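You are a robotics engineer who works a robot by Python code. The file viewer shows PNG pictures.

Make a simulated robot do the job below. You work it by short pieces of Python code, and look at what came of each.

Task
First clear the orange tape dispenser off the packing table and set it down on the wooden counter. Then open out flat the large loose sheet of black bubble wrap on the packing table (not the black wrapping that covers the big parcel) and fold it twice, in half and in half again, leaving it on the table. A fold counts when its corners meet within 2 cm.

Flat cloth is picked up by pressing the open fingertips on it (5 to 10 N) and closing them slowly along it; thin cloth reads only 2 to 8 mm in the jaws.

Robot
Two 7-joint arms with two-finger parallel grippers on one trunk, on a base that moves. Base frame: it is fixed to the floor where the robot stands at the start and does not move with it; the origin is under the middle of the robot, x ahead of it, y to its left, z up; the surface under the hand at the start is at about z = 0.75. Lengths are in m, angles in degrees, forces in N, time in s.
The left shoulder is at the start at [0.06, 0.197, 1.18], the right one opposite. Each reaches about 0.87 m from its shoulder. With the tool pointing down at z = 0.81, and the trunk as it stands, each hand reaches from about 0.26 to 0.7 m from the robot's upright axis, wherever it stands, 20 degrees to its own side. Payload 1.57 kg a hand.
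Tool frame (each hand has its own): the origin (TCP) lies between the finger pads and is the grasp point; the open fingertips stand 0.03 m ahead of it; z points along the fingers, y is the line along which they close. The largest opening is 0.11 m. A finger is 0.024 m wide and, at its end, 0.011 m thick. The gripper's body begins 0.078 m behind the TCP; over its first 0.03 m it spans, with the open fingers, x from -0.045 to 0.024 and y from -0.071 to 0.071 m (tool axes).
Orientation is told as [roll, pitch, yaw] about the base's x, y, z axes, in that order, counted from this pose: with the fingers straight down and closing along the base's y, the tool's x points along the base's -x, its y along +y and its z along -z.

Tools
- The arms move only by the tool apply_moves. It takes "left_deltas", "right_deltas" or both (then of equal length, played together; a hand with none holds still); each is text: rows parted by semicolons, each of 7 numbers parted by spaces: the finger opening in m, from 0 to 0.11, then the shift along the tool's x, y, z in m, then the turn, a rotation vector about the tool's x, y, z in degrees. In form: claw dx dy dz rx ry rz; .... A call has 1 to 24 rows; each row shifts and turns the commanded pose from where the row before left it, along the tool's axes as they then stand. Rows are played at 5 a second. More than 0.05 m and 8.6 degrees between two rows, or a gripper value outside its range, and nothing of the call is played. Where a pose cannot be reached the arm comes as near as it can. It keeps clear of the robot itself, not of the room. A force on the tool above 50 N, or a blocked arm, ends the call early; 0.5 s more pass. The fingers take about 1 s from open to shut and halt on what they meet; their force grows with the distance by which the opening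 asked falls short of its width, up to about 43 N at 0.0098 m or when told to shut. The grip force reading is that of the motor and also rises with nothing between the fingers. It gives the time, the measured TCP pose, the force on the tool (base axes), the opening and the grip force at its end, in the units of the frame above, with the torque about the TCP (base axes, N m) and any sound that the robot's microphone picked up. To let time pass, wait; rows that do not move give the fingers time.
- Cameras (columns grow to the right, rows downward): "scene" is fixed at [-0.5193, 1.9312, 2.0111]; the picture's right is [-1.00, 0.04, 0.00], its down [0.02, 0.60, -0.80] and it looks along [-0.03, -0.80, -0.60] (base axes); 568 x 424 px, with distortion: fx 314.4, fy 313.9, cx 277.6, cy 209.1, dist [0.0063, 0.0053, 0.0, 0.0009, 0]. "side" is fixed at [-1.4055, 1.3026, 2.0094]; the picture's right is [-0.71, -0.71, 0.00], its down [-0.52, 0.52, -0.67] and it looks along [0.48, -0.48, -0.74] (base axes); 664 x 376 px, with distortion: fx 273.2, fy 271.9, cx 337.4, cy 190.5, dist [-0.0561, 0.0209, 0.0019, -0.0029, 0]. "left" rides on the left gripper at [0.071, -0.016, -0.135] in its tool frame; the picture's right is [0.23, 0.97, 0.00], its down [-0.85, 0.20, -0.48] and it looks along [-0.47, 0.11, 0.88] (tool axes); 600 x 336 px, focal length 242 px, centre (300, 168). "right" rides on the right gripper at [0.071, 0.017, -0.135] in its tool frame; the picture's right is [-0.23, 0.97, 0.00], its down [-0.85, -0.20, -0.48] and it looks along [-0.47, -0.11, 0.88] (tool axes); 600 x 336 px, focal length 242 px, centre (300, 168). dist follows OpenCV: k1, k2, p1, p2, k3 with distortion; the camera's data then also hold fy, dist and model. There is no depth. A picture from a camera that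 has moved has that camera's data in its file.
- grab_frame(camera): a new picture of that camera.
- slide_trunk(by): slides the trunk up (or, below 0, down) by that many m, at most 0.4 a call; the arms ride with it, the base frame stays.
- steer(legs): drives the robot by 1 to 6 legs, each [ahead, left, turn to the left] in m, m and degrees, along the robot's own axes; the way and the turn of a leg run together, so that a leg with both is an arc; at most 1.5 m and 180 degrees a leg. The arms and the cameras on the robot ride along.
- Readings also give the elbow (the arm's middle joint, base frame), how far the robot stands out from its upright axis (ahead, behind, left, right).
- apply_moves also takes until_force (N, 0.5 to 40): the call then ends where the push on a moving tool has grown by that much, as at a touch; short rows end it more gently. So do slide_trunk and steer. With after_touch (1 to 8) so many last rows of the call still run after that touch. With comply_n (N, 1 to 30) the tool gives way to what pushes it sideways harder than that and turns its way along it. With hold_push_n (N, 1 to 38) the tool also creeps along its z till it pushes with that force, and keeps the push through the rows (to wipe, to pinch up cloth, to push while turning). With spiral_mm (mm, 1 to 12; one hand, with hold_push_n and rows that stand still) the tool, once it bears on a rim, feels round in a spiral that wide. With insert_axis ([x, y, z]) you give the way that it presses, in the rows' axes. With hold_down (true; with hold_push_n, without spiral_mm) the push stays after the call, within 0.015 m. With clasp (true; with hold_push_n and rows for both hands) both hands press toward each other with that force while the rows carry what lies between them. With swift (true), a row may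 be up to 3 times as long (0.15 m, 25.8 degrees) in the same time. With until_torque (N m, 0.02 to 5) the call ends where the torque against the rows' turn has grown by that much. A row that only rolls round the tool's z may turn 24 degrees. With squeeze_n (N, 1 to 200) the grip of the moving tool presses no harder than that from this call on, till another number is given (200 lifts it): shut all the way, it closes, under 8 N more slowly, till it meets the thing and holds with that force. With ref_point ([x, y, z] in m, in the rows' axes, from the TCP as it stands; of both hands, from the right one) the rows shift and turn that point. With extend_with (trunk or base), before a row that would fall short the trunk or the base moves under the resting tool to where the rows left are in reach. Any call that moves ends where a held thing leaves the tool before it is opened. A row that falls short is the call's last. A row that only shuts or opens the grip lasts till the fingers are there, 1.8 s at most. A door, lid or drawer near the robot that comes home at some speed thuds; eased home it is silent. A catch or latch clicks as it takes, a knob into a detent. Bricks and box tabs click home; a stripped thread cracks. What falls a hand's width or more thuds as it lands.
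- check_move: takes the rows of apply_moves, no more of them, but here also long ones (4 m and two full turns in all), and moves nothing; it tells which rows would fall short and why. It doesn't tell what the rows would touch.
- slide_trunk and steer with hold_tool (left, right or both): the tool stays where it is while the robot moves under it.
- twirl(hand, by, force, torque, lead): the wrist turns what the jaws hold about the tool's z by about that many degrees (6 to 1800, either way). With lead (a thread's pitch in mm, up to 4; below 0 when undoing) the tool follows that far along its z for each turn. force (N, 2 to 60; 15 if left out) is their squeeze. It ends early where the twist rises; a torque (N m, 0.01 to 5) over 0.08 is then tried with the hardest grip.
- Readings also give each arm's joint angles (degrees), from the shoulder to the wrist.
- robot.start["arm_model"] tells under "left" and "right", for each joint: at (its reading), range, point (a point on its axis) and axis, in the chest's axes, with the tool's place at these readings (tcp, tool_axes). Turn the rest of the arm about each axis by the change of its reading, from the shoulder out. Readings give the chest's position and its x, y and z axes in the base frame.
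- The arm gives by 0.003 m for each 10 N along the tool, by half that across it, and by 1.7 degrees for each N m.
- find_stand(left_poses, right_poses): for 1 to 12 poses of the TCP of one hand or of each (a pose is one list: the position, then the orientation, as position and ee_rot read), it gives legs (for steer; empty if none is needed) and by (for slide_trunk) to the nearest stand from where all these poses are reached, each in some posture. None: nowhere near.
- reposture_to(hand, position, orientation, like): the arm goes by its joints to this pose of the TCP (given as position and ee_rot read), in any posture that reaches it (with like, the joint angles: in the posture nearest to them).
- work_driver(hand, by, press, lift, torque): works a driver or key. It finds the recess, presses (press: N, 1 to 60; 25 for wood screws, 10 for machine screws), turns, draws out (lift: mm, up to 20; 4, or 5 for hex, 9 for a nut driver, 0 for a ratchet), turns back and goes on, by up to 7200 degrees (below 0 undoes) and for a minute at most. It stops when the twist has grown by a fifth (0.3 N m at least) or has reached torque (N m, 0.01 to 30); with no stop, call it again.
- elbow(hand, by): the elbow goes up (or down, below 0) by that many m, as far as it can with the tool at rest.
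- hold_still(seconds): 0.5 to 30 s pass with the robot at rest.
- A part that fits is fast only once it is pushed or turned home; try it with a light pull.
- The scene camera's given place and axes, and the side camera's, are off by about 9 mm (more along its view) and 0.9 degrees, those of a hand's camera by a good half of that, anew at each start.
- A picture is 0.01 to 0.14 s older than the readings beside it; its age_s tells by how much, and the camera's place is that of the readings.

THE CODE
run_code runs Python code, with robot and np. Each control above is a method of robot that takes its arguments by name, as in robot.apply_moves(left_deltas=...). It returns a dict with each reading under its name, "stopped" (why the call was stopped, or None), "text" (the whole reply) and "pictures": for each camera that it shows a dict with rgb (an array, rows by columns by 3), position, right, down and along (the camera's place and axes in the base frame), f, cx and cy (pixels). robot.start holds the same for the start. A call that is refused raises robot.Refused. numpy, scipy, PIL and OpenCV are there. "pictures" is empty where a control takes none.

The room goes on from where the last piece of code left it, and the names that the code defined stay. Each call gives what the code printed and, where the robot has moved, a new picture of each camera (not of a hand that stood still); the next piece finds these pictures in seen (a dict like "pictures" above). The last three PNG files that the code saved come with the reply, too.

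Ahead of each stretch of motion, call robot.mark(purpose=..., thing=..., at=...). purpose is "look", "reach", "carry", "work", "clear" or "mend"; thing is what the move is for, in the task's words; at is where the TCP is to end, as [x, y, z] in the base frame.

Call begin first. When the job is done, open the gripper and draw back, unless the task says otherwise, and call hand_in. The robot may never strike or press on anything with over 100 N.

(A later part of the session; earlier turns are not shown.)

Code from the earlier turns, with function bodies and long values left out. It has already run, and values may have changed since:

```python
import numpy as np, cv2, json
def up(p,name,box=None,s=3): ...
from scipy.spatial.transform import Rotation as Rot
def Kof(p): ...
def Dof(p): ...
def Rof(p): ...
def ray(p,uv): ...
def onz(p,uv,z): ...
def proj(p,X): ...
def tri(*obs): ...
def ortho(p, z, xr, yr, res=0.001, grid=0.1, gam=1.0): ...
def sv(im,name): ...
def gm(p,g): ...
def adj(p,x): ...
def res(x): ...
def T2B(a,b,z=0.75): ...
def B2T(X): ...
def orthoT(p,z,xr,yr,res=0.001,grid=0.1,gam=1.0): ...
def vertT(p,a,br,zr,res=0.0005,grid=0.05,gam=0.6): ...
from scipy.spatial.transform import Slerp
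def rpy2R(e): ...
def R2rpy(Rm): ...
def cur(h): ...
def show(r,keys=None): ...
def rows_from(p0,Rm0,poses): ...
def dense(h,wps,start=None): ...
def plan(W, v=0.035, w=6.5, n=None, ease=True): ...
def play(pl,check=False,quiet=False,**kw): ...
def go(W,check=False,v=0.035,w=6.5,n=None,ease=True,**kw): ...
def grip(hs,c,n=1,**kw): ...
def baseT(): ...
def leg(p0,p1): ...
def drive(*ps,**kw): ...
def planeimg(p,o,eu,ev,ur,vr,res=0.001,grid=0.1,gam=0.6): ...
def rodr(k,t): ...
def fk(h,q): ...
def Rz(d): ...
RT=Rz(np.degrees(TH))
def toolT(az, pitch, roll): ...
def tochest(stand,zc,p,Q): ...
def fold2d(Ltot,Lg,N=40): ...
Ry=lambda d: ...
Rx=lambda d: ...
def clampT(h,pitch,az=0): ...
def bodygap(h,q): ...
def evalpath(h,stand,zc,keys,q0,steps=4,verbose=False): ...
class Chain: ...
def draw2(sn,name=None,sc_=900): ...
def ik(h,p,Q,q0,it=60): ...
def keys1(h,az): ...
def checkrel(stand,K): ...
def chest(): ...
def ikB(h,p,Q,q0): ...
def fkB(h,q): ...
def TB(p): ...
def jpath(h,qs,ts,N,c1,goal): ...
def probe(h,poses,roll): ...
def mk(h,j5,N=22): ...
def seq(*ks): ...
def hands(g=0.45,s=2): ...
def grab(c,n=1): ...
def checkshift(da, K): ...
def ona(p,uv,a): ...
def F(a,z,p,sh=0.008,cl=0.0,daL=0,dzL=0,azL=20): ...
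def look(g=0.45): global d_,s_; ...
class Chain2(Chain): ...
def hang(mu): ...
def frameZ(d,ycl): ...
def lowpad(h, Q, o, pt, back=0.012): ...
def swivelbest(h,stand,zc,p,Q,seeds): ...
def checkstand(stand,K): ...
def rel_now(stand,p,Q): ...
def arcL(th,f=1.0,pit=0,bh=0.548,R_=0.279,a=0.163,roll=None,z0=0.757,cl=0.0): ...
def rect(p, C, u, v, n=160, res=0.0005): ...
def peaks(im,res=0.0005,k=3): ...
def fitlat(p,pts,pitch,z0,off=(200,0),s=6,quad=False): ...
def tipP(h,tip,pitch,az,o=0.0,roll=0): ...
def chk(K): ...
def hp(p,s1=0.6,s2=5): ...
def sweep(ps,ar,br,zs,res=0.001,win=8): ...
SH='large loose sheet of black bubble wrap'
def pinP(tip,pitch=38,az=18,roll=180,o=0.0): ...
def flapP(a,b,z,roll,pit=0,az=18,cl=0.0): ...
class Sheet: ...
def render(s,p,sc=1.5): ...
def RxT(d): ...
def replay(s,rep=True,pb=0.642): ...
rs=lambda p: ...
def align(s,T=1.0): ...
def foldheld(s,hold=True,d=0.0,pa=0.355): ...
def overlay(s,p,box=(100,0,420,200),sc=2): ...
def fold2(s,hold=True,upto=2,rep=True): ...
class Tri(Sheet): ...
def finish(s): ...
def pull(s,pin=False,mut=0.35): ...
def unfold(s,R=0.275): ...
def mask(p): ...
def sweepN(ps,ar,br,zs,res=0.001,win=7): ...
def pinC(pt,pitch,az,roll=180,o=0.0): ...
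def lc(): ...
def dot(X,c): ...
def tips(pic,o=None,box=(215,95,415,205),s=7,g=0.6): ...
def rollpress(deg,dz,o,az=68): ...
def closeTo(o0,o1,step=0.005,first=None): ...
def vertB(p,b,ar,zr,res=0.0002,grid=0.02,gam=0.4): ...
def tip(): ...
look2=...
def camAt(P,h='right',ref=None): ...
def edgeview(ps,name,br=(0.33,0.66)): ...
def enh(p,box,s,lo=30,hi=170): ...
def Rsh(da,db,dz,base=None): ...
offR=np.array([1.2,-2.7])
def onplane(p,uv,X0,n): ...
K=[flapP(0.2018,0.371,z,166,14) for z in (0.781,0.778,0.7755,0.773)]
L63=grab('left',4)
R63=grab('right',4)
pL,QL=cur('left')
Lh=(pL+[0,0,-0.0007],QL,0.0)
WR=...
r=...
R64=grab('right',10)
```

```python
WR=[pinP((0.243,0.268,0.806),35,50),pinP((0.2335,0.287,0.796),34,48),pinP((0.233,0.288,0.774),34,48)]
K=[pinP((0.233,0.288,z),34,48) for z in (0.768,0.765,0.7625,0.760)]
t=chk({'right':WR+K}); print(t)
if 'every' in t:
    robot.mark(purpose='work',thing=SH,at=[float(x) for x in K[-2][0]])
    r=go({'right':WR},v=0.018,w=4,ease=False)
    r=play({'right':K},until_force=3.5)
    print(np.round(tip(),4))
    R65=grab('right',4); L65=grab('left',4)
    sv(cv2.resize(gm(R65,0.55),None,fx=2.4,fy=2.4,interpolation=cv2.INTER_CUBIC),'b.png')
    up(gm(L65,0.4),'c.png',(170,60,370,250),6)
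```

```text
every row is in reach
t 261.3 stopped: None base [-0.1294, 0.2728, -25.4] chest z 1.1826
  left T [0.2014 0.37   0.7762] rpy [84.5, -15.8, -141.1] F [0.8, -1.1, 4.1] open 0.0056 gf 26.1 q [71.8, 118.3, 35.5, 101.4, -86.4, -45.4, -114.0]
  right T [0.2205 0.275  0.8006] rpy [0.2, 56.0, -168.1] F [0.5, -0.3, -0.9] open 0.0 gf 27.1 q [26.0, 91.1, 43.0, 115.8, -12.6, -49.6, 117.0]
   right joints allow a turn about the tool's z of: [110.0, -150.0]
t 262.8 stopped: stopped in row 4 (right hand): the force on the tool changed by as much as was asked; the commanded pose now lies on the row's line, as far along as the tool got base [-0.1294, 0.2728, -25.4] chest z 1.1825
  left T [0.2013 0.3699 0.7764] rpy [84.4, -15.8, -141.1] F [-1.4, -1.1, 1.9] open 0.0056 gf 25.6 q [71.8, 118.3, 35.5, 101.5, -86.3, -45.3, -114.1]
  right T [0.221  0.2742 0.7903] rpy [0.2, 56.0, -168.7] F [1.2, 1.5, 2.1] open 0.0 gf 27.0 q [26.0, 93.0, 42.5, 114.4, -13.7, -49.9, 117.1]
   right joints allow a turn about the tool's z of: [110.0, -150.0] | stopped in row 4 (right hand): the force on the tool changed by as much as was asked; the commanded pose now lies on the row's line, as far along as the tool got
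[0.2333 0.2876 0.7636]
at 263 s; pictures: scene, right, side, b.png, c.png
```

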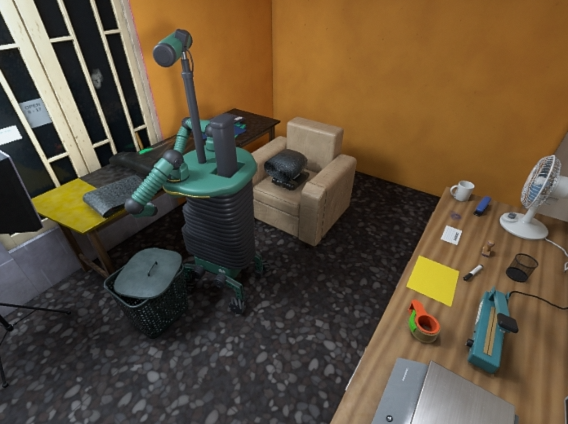

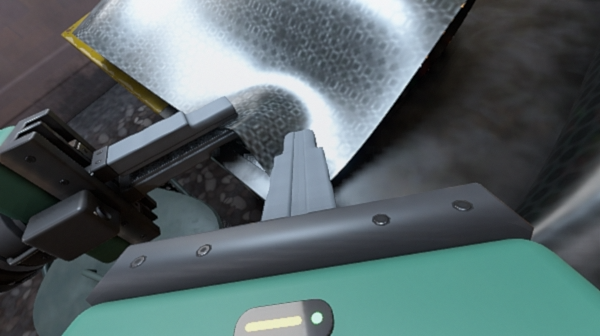

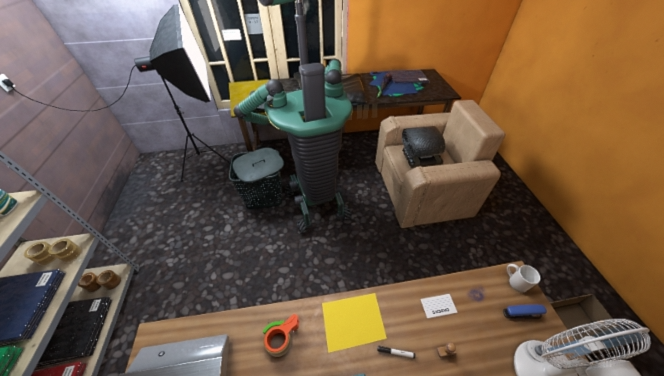

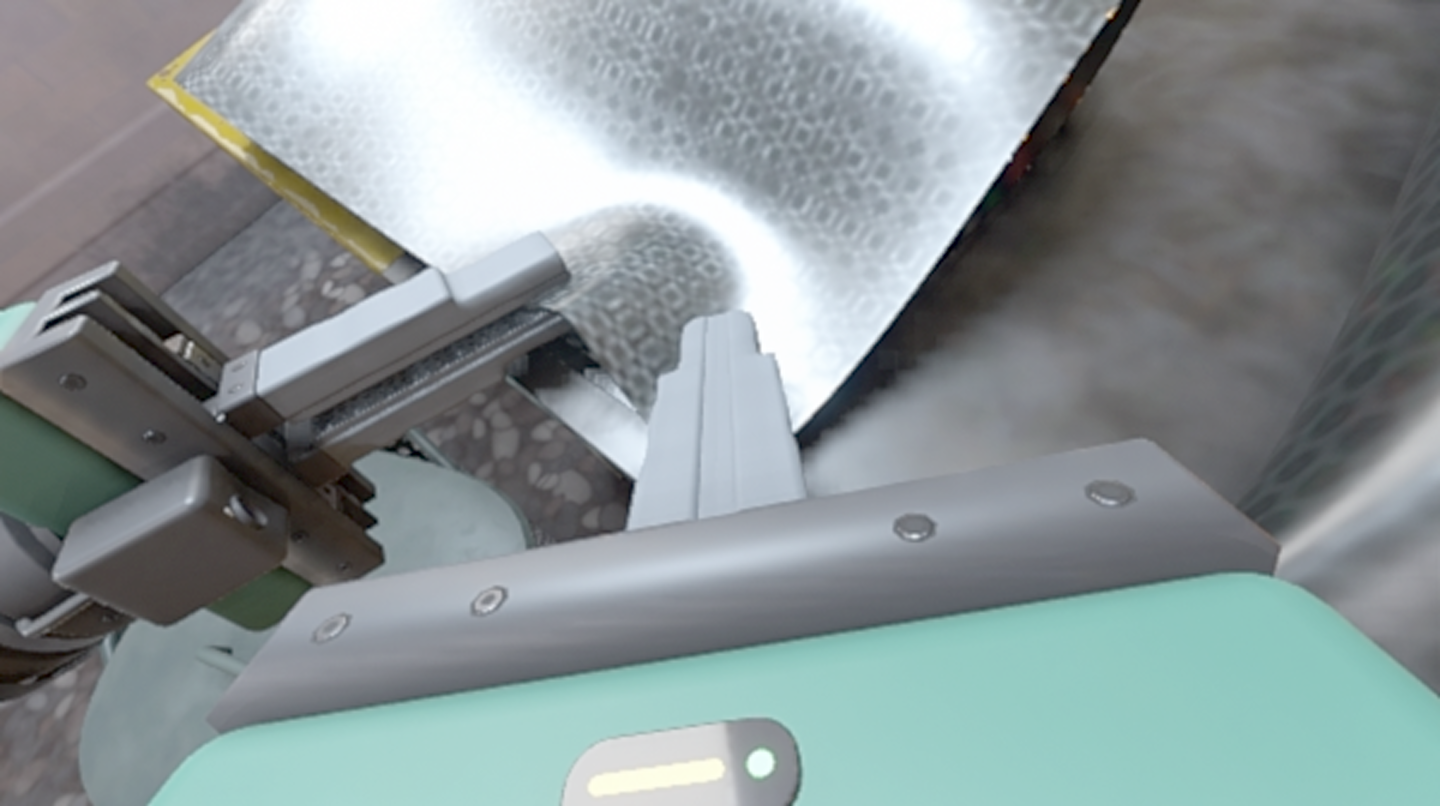

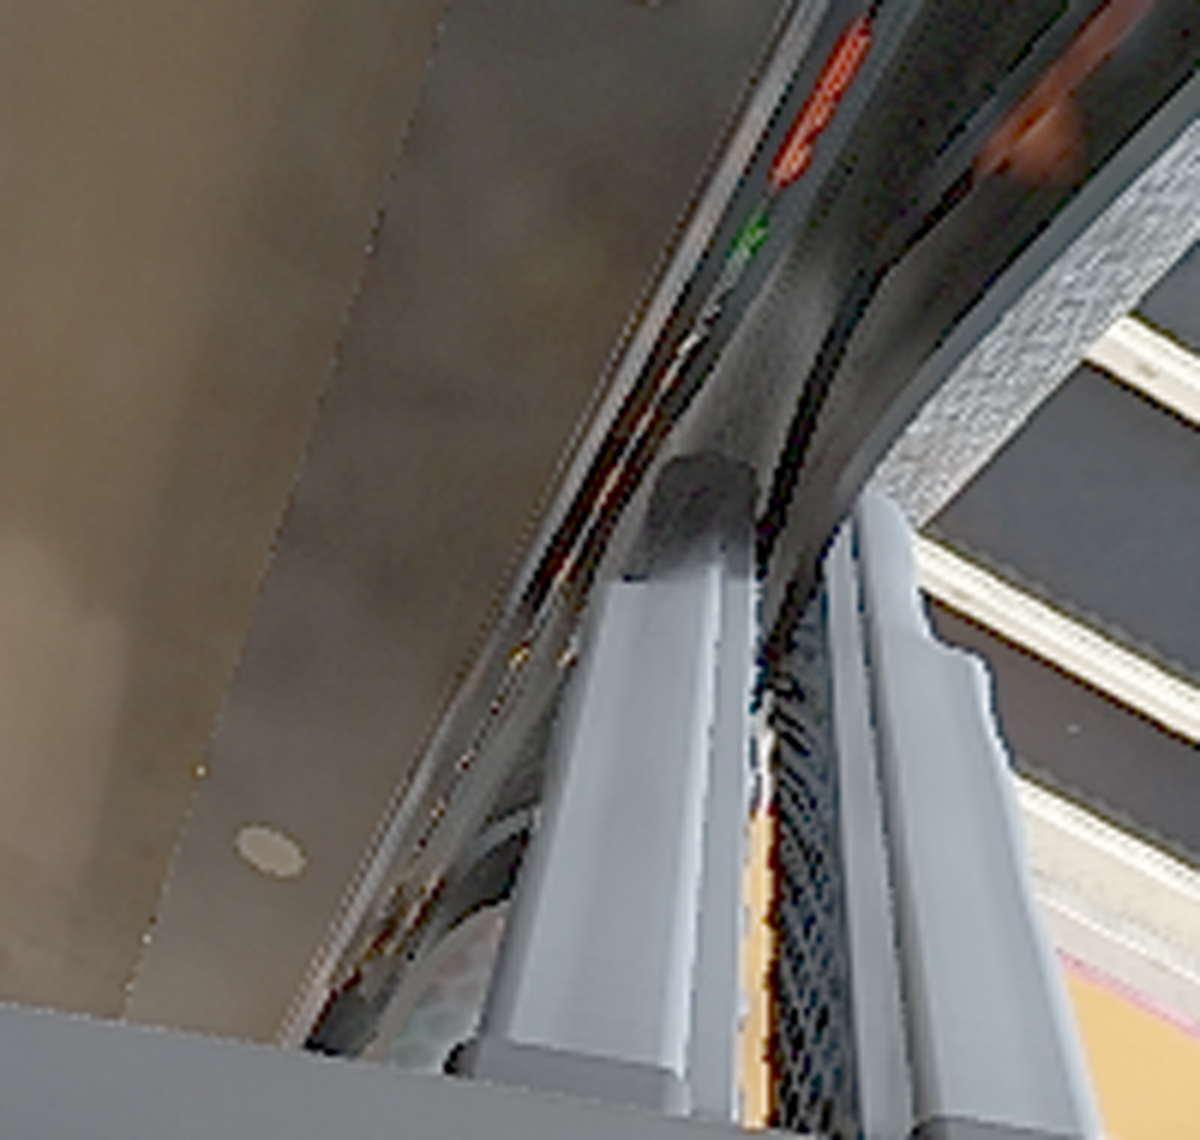

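```python
def pinL(tp,pitch=55,az=12,o=0.0):
    Q=RT@toolT(az,pitch,0)
    return (T2B(*tp)-Q@np.array([0.012,0,0.03]),Q,o)
def tipL():
    p,Q=cur('left'); return B2T(p+Q@np.array([0.012,0,0.03]))
pL,QL=cur('left'); pR,QR=cur('right')
def Lsh(da,db,dz,o): return (pL+T2B(da,db,0)+[0,0,dz],QL,o)
K0=[Lsh(0,-0.001,0.0045,0.0),Lsh(0,-0.001,0.0055,0.014),Lsh(-0.0005,-0.001,0.006,0.014),Lsh(-0.001,-0.001,0.006,0.014)]
H0=pinL((0.258,0.612,0.812),55,14)
Qm=Slerp([0,1],Rot.from_matrix([QL,H0[1]]))
WL=[Lsh(-0.036,-0.011,0.008,0.014),(T2B(0.15,0.40,0.815),Qm(0.25).as_matrix(),0.012),(T2B(0.19,0.52,0.86),Qm(0.68).as_matrix(),0.0),H0]
print(np.degrees(Rot.from_matrix(QL.T@H0[1]).magnitude()))
t=chk({'left':K0+WL}); print(t)
for tp,pit,az in (((0.26,0.622,0.764),55,14),((0.395,0.622,0.764),45,22),((0.395,0.622,0.764),50,22),((0.415,0.50,0.764),52,12),((0.415,0.40,0.764),55,3),((0.415,0.295,0.764),55,-8)):
    print(tp,chk({'left':K0+WL+[pinL((tp[0],tp[1],0.82),pit,az),pinL(tp,pit,az)]})[:220])
```

```text
103.33257698802504
every row is in reach
(0.26, 0.622, 0.764) every row is in reach
(0.395, 0.622, 0.764) every row is in reach
(0.395, 0.622, 0.764) every row is in reach
(0.415, 0.5, 0.764) every row is in reach
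(0.415, 0.4, 0.764) every row is in reach
(0.415, 0.295, 0.764) every row is in reach
at 263 s; pictures: scene, side
```

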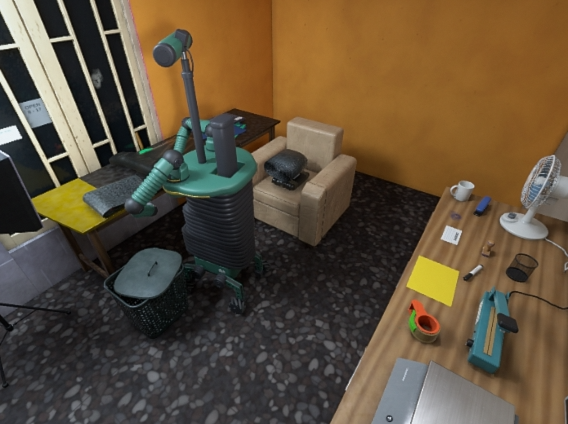

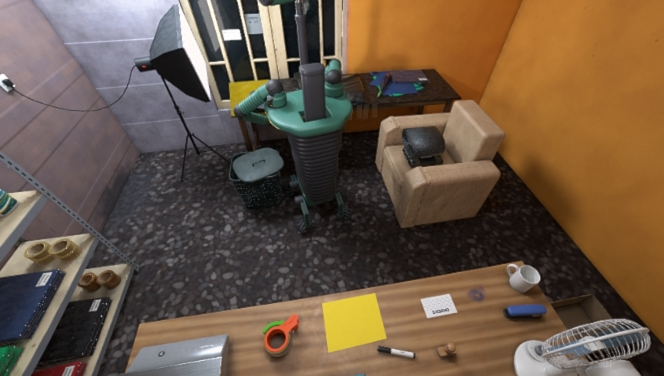

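```python
K1=K0+[Lsh(-0.012,-0.001,0.0065,0.014),Lsh(-0.028,0.0,0.0075,0.014),Lsh(-0.042,0.003,0.010,0.014)]
KR=[(pR+[0,0,-0.0007],QR,0.0)]*len(K1)
robot.mark(purpose='clear',thing=SH,at=[float(x) for x in K1[-1][0]])
r=play({'left':K1,'right':KR})
print(np.round(tip(),4))
R66=grab('right',4); L66=grab('left',4)
sv(cv2.resize(gm(R66,0.55),None,fx=2.4,fy=2.4,interpolation=cv2.INTER_CUBIC),'b.png')
up(gm(L66,0.4),'c.png',(150,0,400,250),5)
s10,d10=look2()
```

```text
t 264.6 stopped: None base [-0.1294, 0.2728, -25.4] chest z 1.1825
  left T [0.1596 0.3731 0.7847] rpy [84.3, -15.9, -141.0] F [-0.4, -0.1, -0.1] open 0.0137 gf 0.0 q [76.5, 114.7, 29.5, 108.3, -87.4, -48.6, -116.0]
  right T [0.2204 0.274  0.7904] rpy [0.2, 56.1, -168.5] F [0.0, 0.7, 3.8] open 0.0 gf 26.5 q [25.9, 93.1, 42.5, 114.3, -13.7, -50.0, 117.1]
   left joints allow a turn about the tool's z of: [60.0, -280.0] | right joints allow a turn about the tool's z of: [110.0, -150.0]
[0.2327 0.2874 0.7637]
at 265 s; pictures: scene, left, side, b.png, c.png, a.png
```

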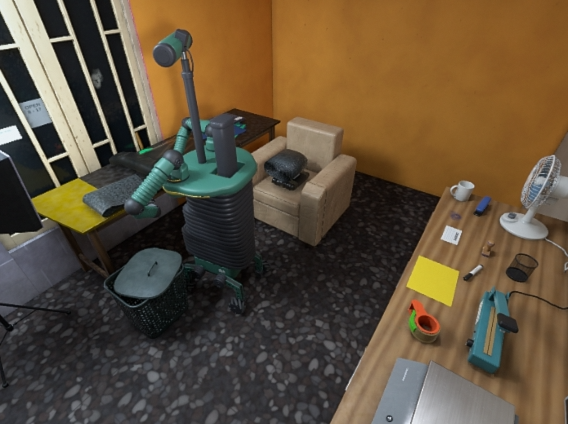

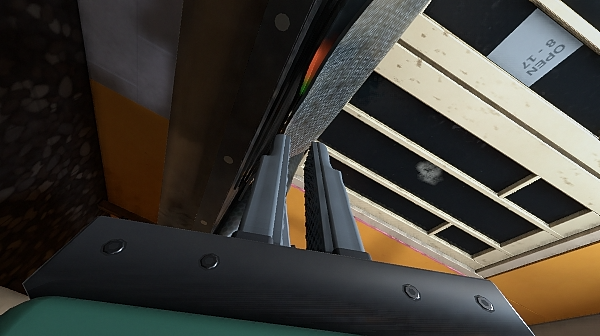

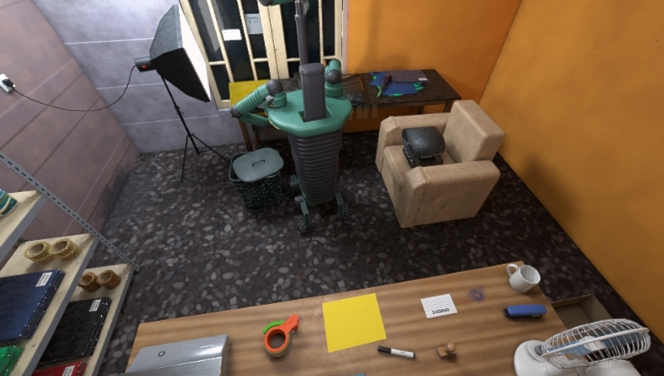

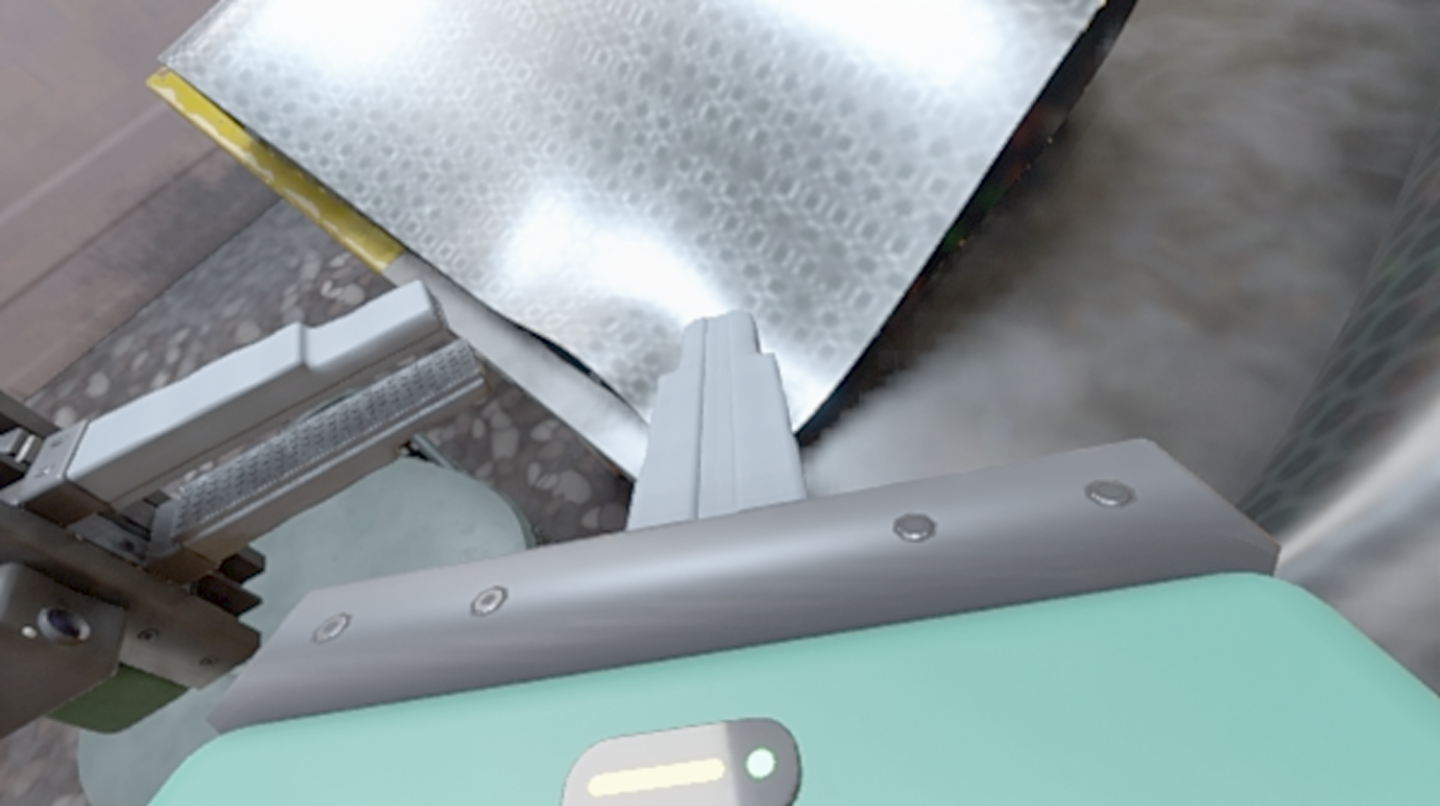

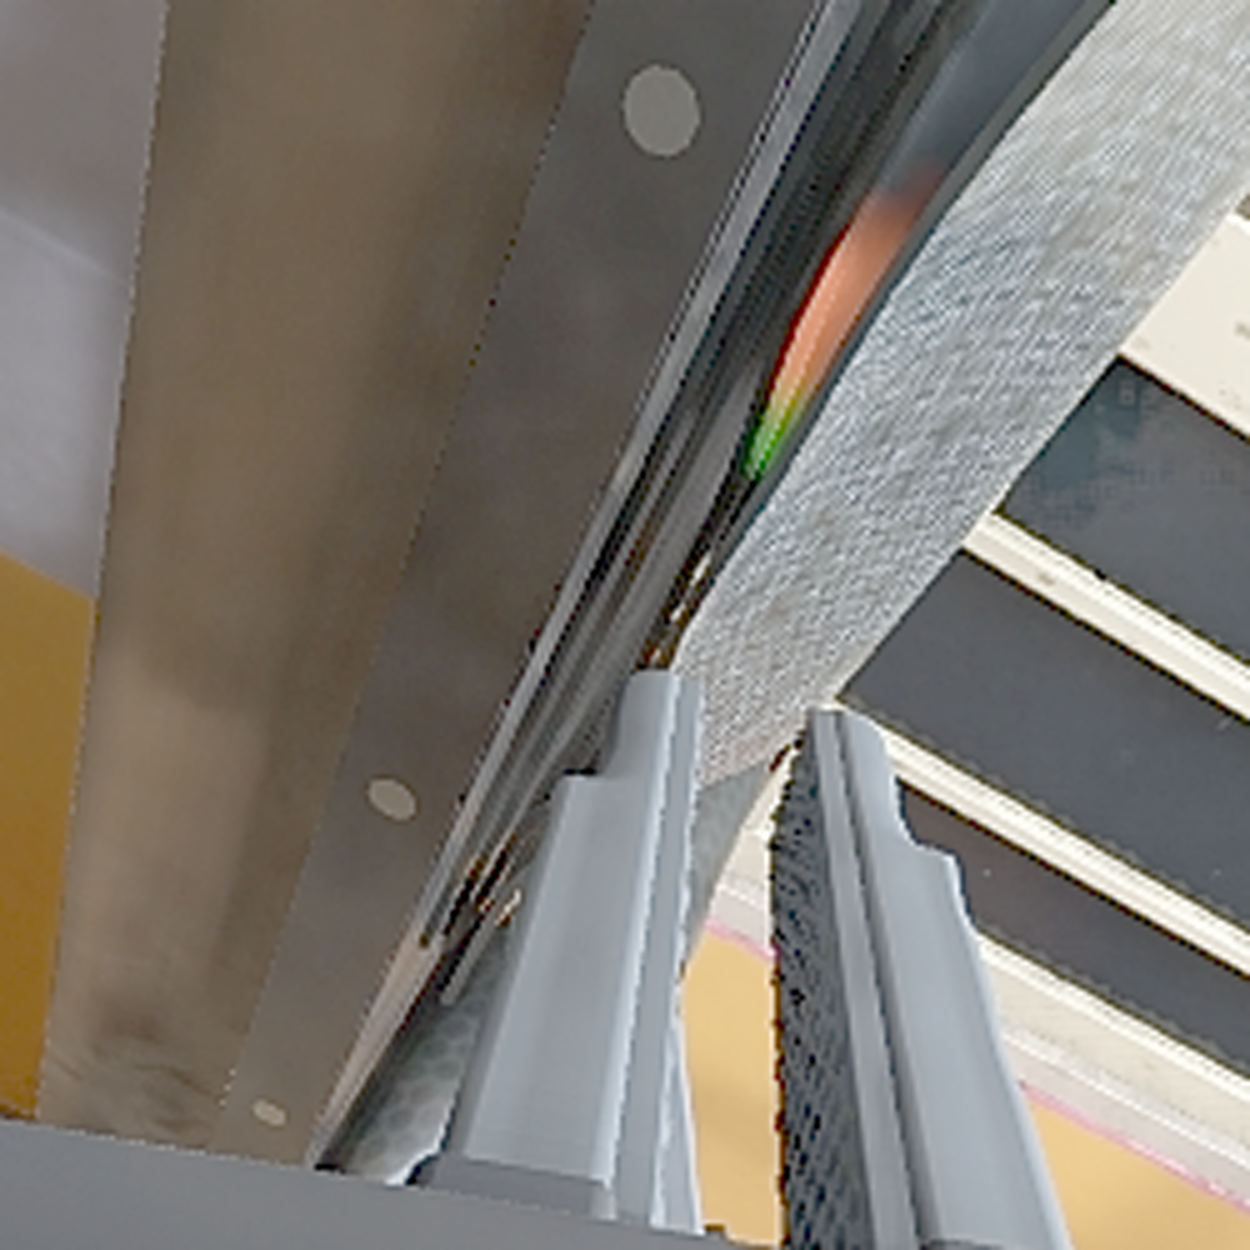

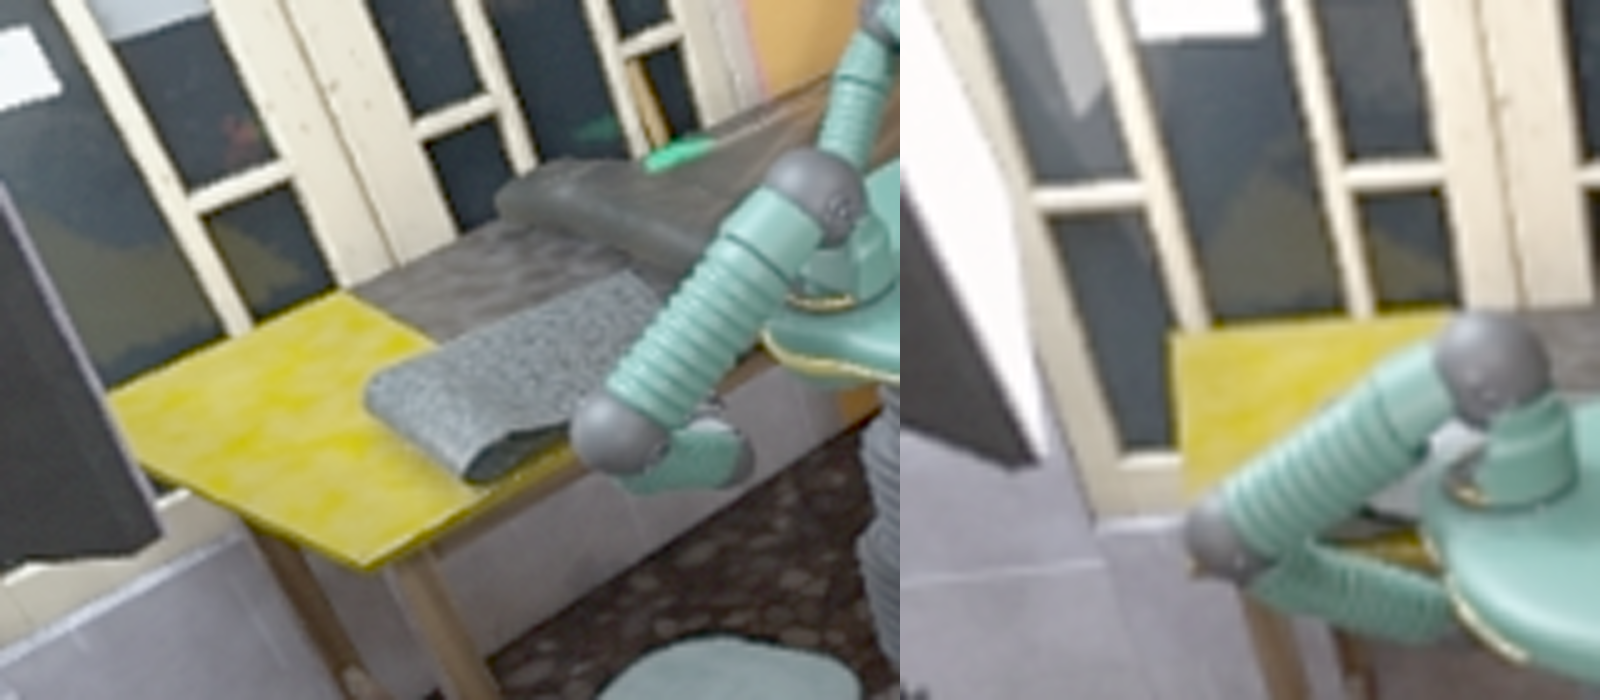

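```python
pL,QL=cur('left')
H0=pinL((0.258,0.612,0.825),55,14)
Qm=Slerp([0,1],Rot.from_matrix([QL,H0[1]]))
WL=[(T2B(0.148,0.42,0.82),Qm(0.25).as_matrix(),0.012),(T2B(0.19,0.53,0.865),Qm(0.68).as_matrix(),0.0),H0]
r=go({'left':WL},check=True,v=0.04,w=8)
if 'every' in r['text']:
    robot.mark(purpose='reach',thing=SH,at=[float(x) for x in WL[-1][0]])
    r=go({'left':WL},v=0.04,w=8)
    print(np.round(tipL(),4))
    R67=grab('right',4); L67=grab('left',4)
    sv(cv2.resize(gm(L67,0.5),None,fx=2.4,fy=2.4,interpolation=cv2.INTER_CUBIC),'b.png')
    sv(vertT(L67,0.21,(0.42,0.70),(0.73,0.84),0.0002,0.02,0.5),'c.png')
    s10,d10=look2()
```

```text
16 every row is in reach
t 268.4 stopped: None base [-0.1294, 0.2728, -25.4] chest z 1.1832
  left T [0.2512 0.6099 0.8593] rpy [-0.2, -35.1, -22.6] F [-0.2, -0.6, 0.4] open 0.0 gf 32.7 q [67.1, 82.5, 61.9, 102.4, 57.0, -36.3, -120.4]
  right T [0.2209 0.274  0.7902] rpy [0.2, 56.1, -168.5] F [-0.2, 0.0, 4.3] open 0.0 gf 27.5 q [26.0, 93.3, 42.4, 114.0, -14.0, -49.9, 117.2]
   left joints allow a turn about the tool's z of: [260.0, -210.0]
[0.2584 0.6116 0.8279]
at 268 s; pictures: scene, left, side, b.png, c.png, a.png
```

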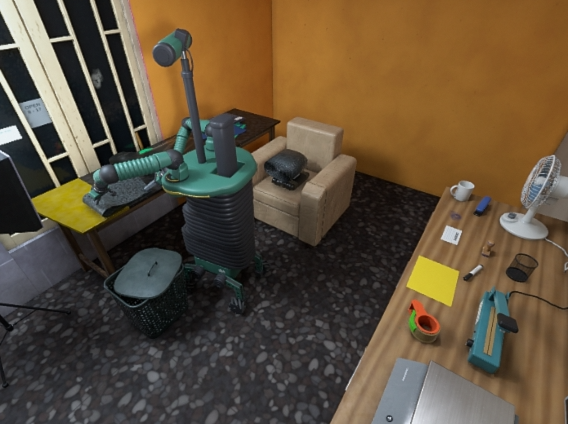

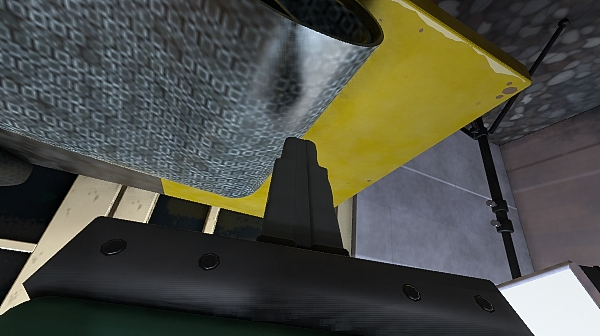

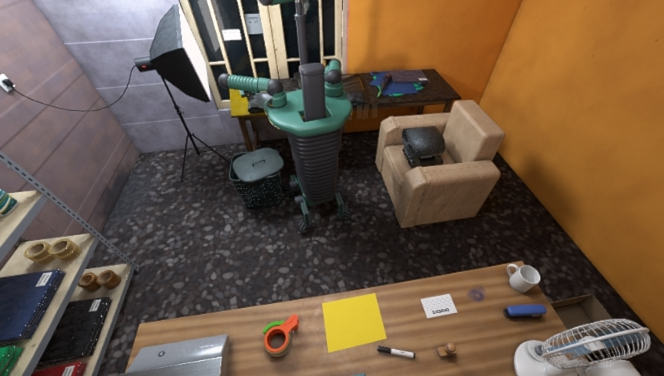

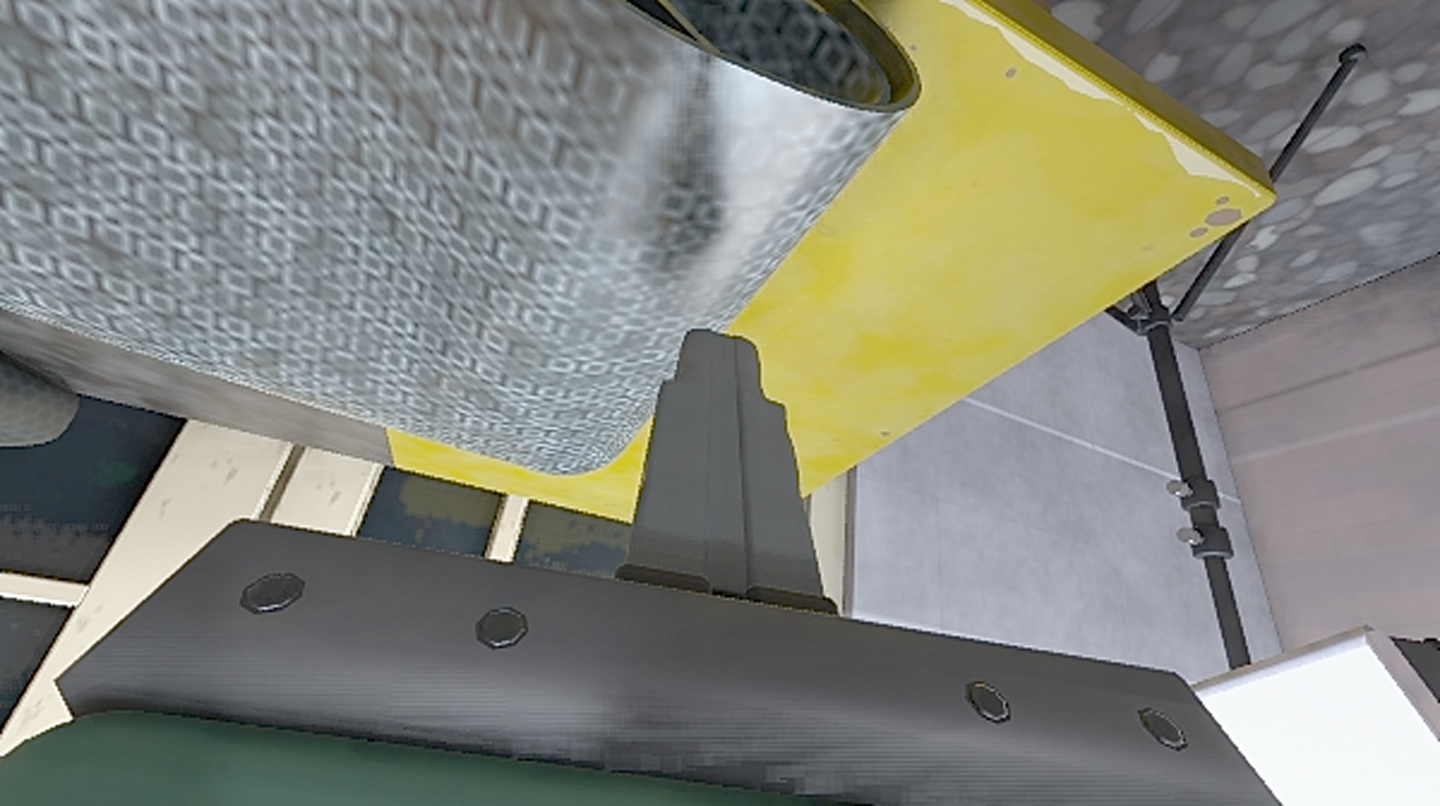

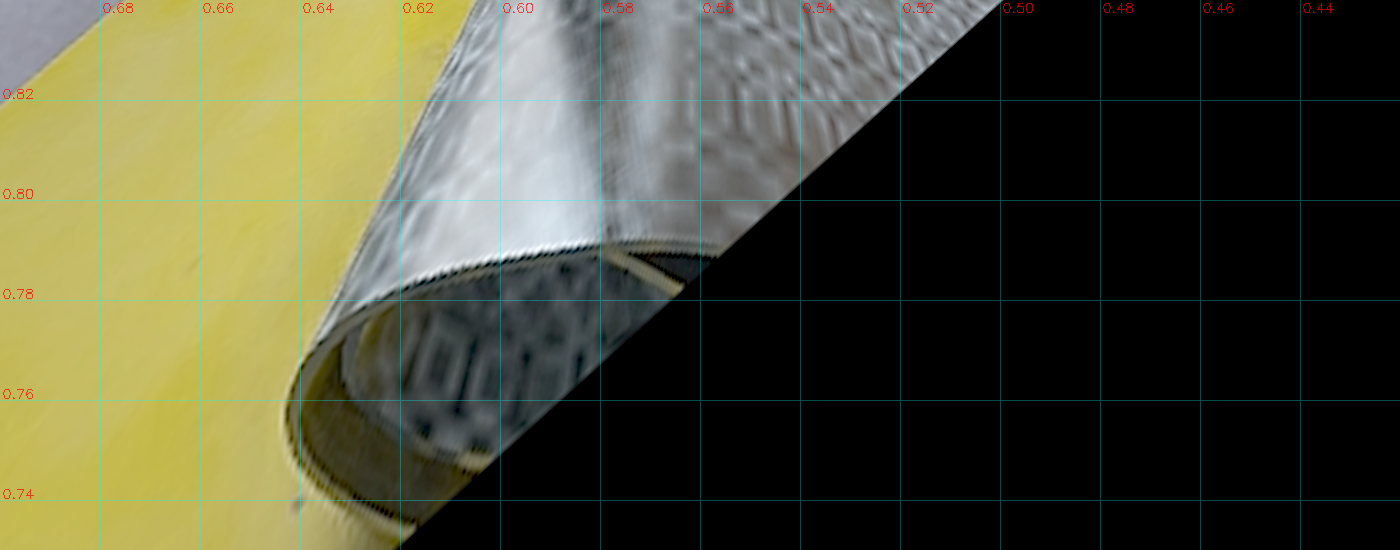

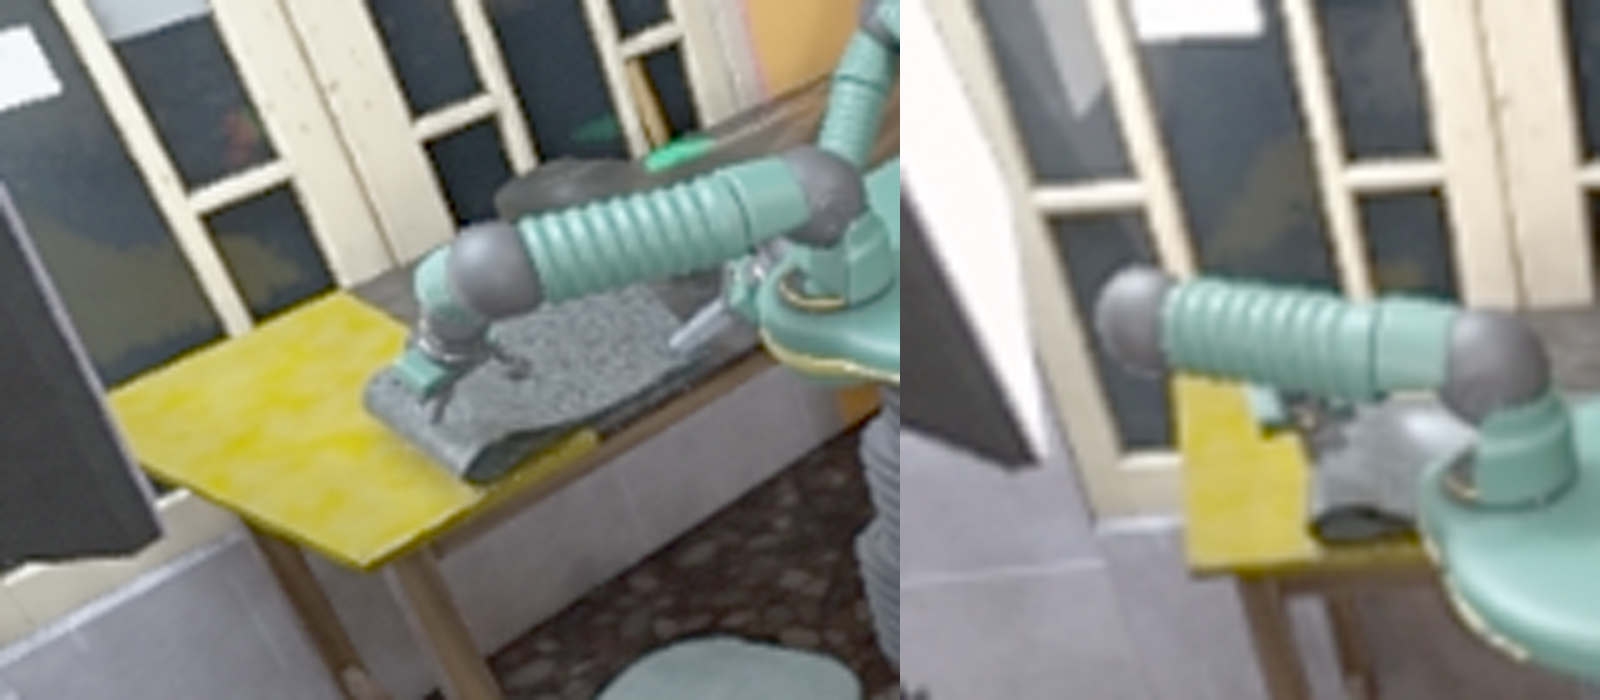

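```python
pL,QL=cur('left')
for y in (-0.0105,0,0.0105): print(np.round(proj(L67,pL+QL@np.array([0.012,y,0.03]))[0],1))
def corr(p,o):
    q=dict(p); q['cx']=p['cx']+o[0]; q['cy']=p['cy']+o[1]; return q
Lc=corr(L67,(-6,7))
print('table corner',np.round(B2T(onz(Lc,(531,81),0.7505)),3),'front edge',np.round(B2T(onz(Lc,(400,0),0.7505)),3),'mat edge',np.round(B2T(onz(Lc,(161,178),0.7505)),3))
sv(vertT(Lc,0.203,(0.50,0.70),(0.73,0.84),0.00015,0.01,0.5),'c.png')
sv(vertT(Lc,0.42,(0.25,0.70),(0.73,0.86),0.0003,0.02,0.5),'a.png')
sv(orthoT(Lc,0.775,(0.18,0.52),(0.3,0.72),0.0004,0.02,0.5),'b.png')
print(np.round(B2T(L67['position']),3))
```

```text
[289.7 131.4]
[304.1 134.6]
[318.2 137.7]
table corner [0.179 0.769 0.75 ] front edge [0.184 0.638 0.75 ] mat edge [0.638 0.476 0.75 ]
[0.124 0.561 0.927]
at 268 s; pictures: c.png, a.png, b.png
```

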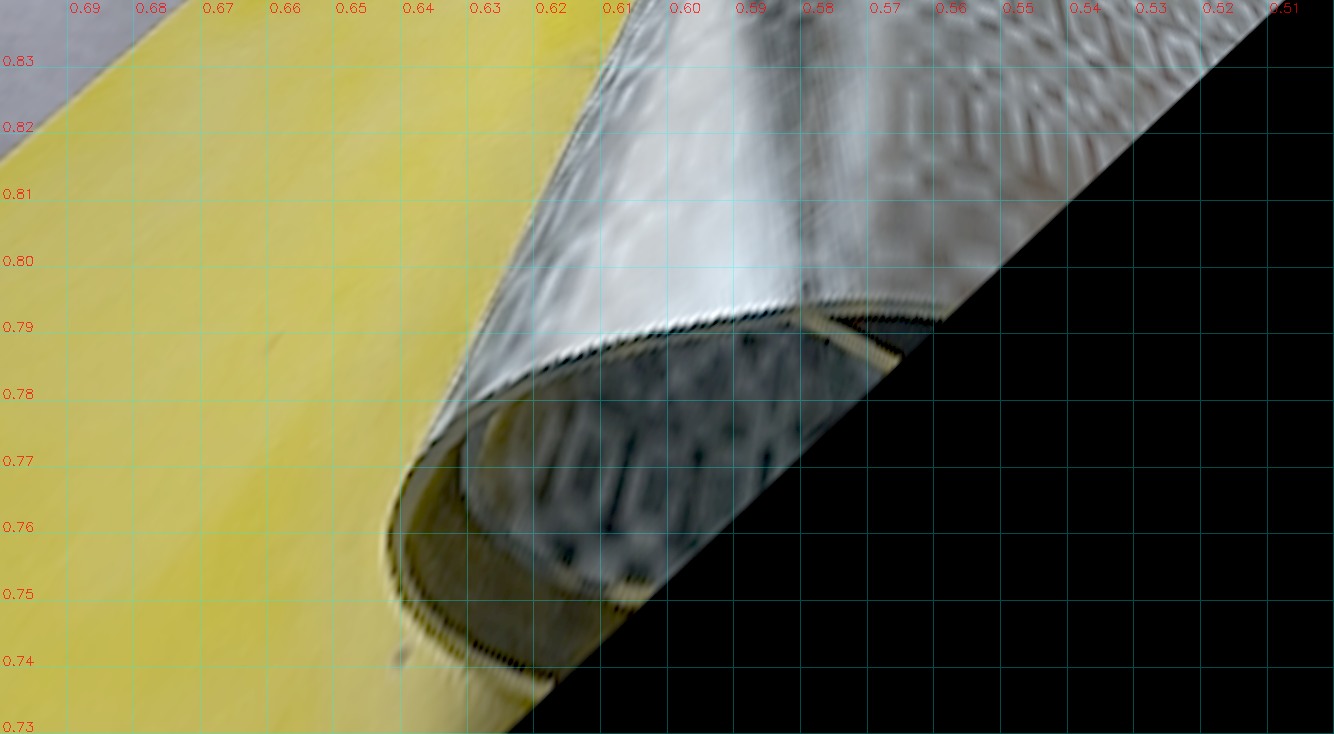

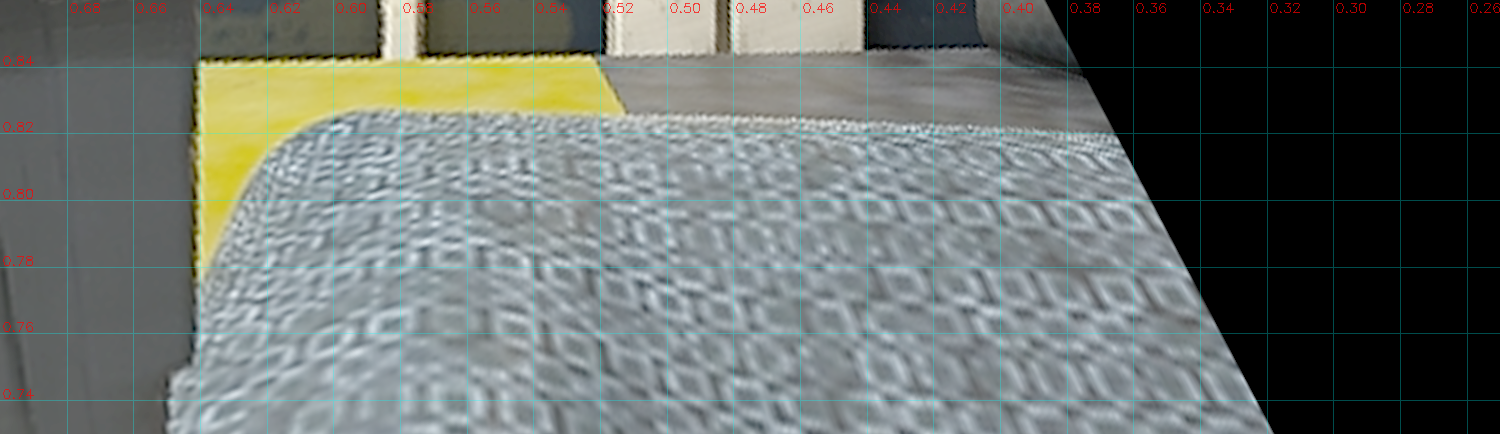

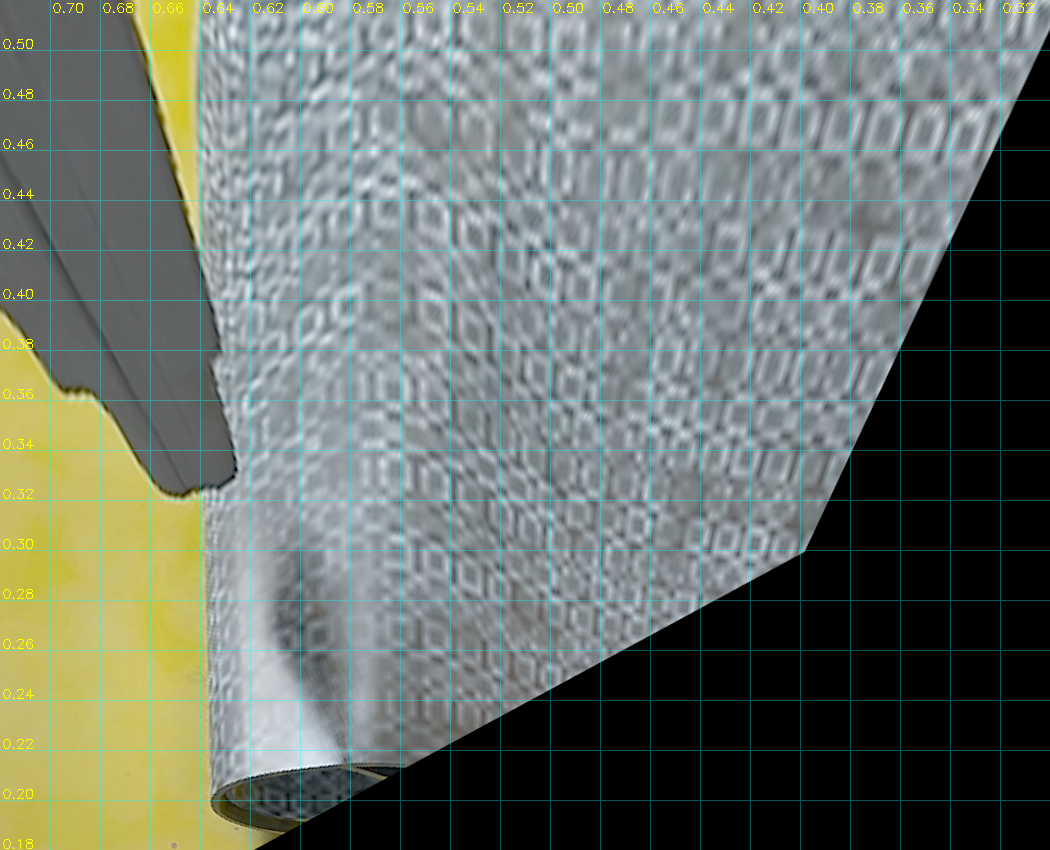

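```python
K=[pinL((0.256,0.611,0.812),55,14),pinL((0.256,0.613,0.797),55,14),pinL((0.256,0.6165,0.783),55,14),pinL((0.256,0.619,0.772),55,14),pinL((0.256,0.62,0.7665),55,14)]
robot.mark(purpose='work',thing=SH,at=[float(x) for x in K[-1][0]])
r=play({'left':K})
print(np.round(tipL(),4),np.round(tip(),4))
R68=grab('right',4); L68=grab('left',4)
sv(cv2.resize(gm(R68,0.55),None,fx=2.4,fy=2.4,interpolation=cv2.INTER_CUBIC),'b.png')
Lc=corr(L68,(-6,7))
sv(vertT(Lc,0.198,(0.46,0.68),(0.735,0.82),0.00015,0.01,0.5),'c.png')
s10,d10=look2()
```

```text
t 269.7 stopped: None base [-0.1294, 0.2728, -25.4] chest z 1.1764
  left T [0.2494 0.6186 0.7962] rpy [0.5, -35.0, -22.4] F [-0.3, 0.2, 1.8] open 0.0 gf 32.8 q [65.8, 89.3, 58.2, 96.9, 50.0, -34.2, -118.8]
  right T [0.221  0.274  0.7904] rpy [0.2, 56.1, -168.5] F [0.8, 1.0, 2.8] open 0.0 gf 27.1 q [26.1, 92.2, 42.8, 115.1, -13.1, -50.0, 117.0]
   left joints allow a turn about the tool's z of: [260.0, -160.0]
[0.2565 0.6206 0.7647] [0.2333 0.2875 0.7637]
at 270 s; pictures: scene, left, side, b.png, c.png, a.png
```

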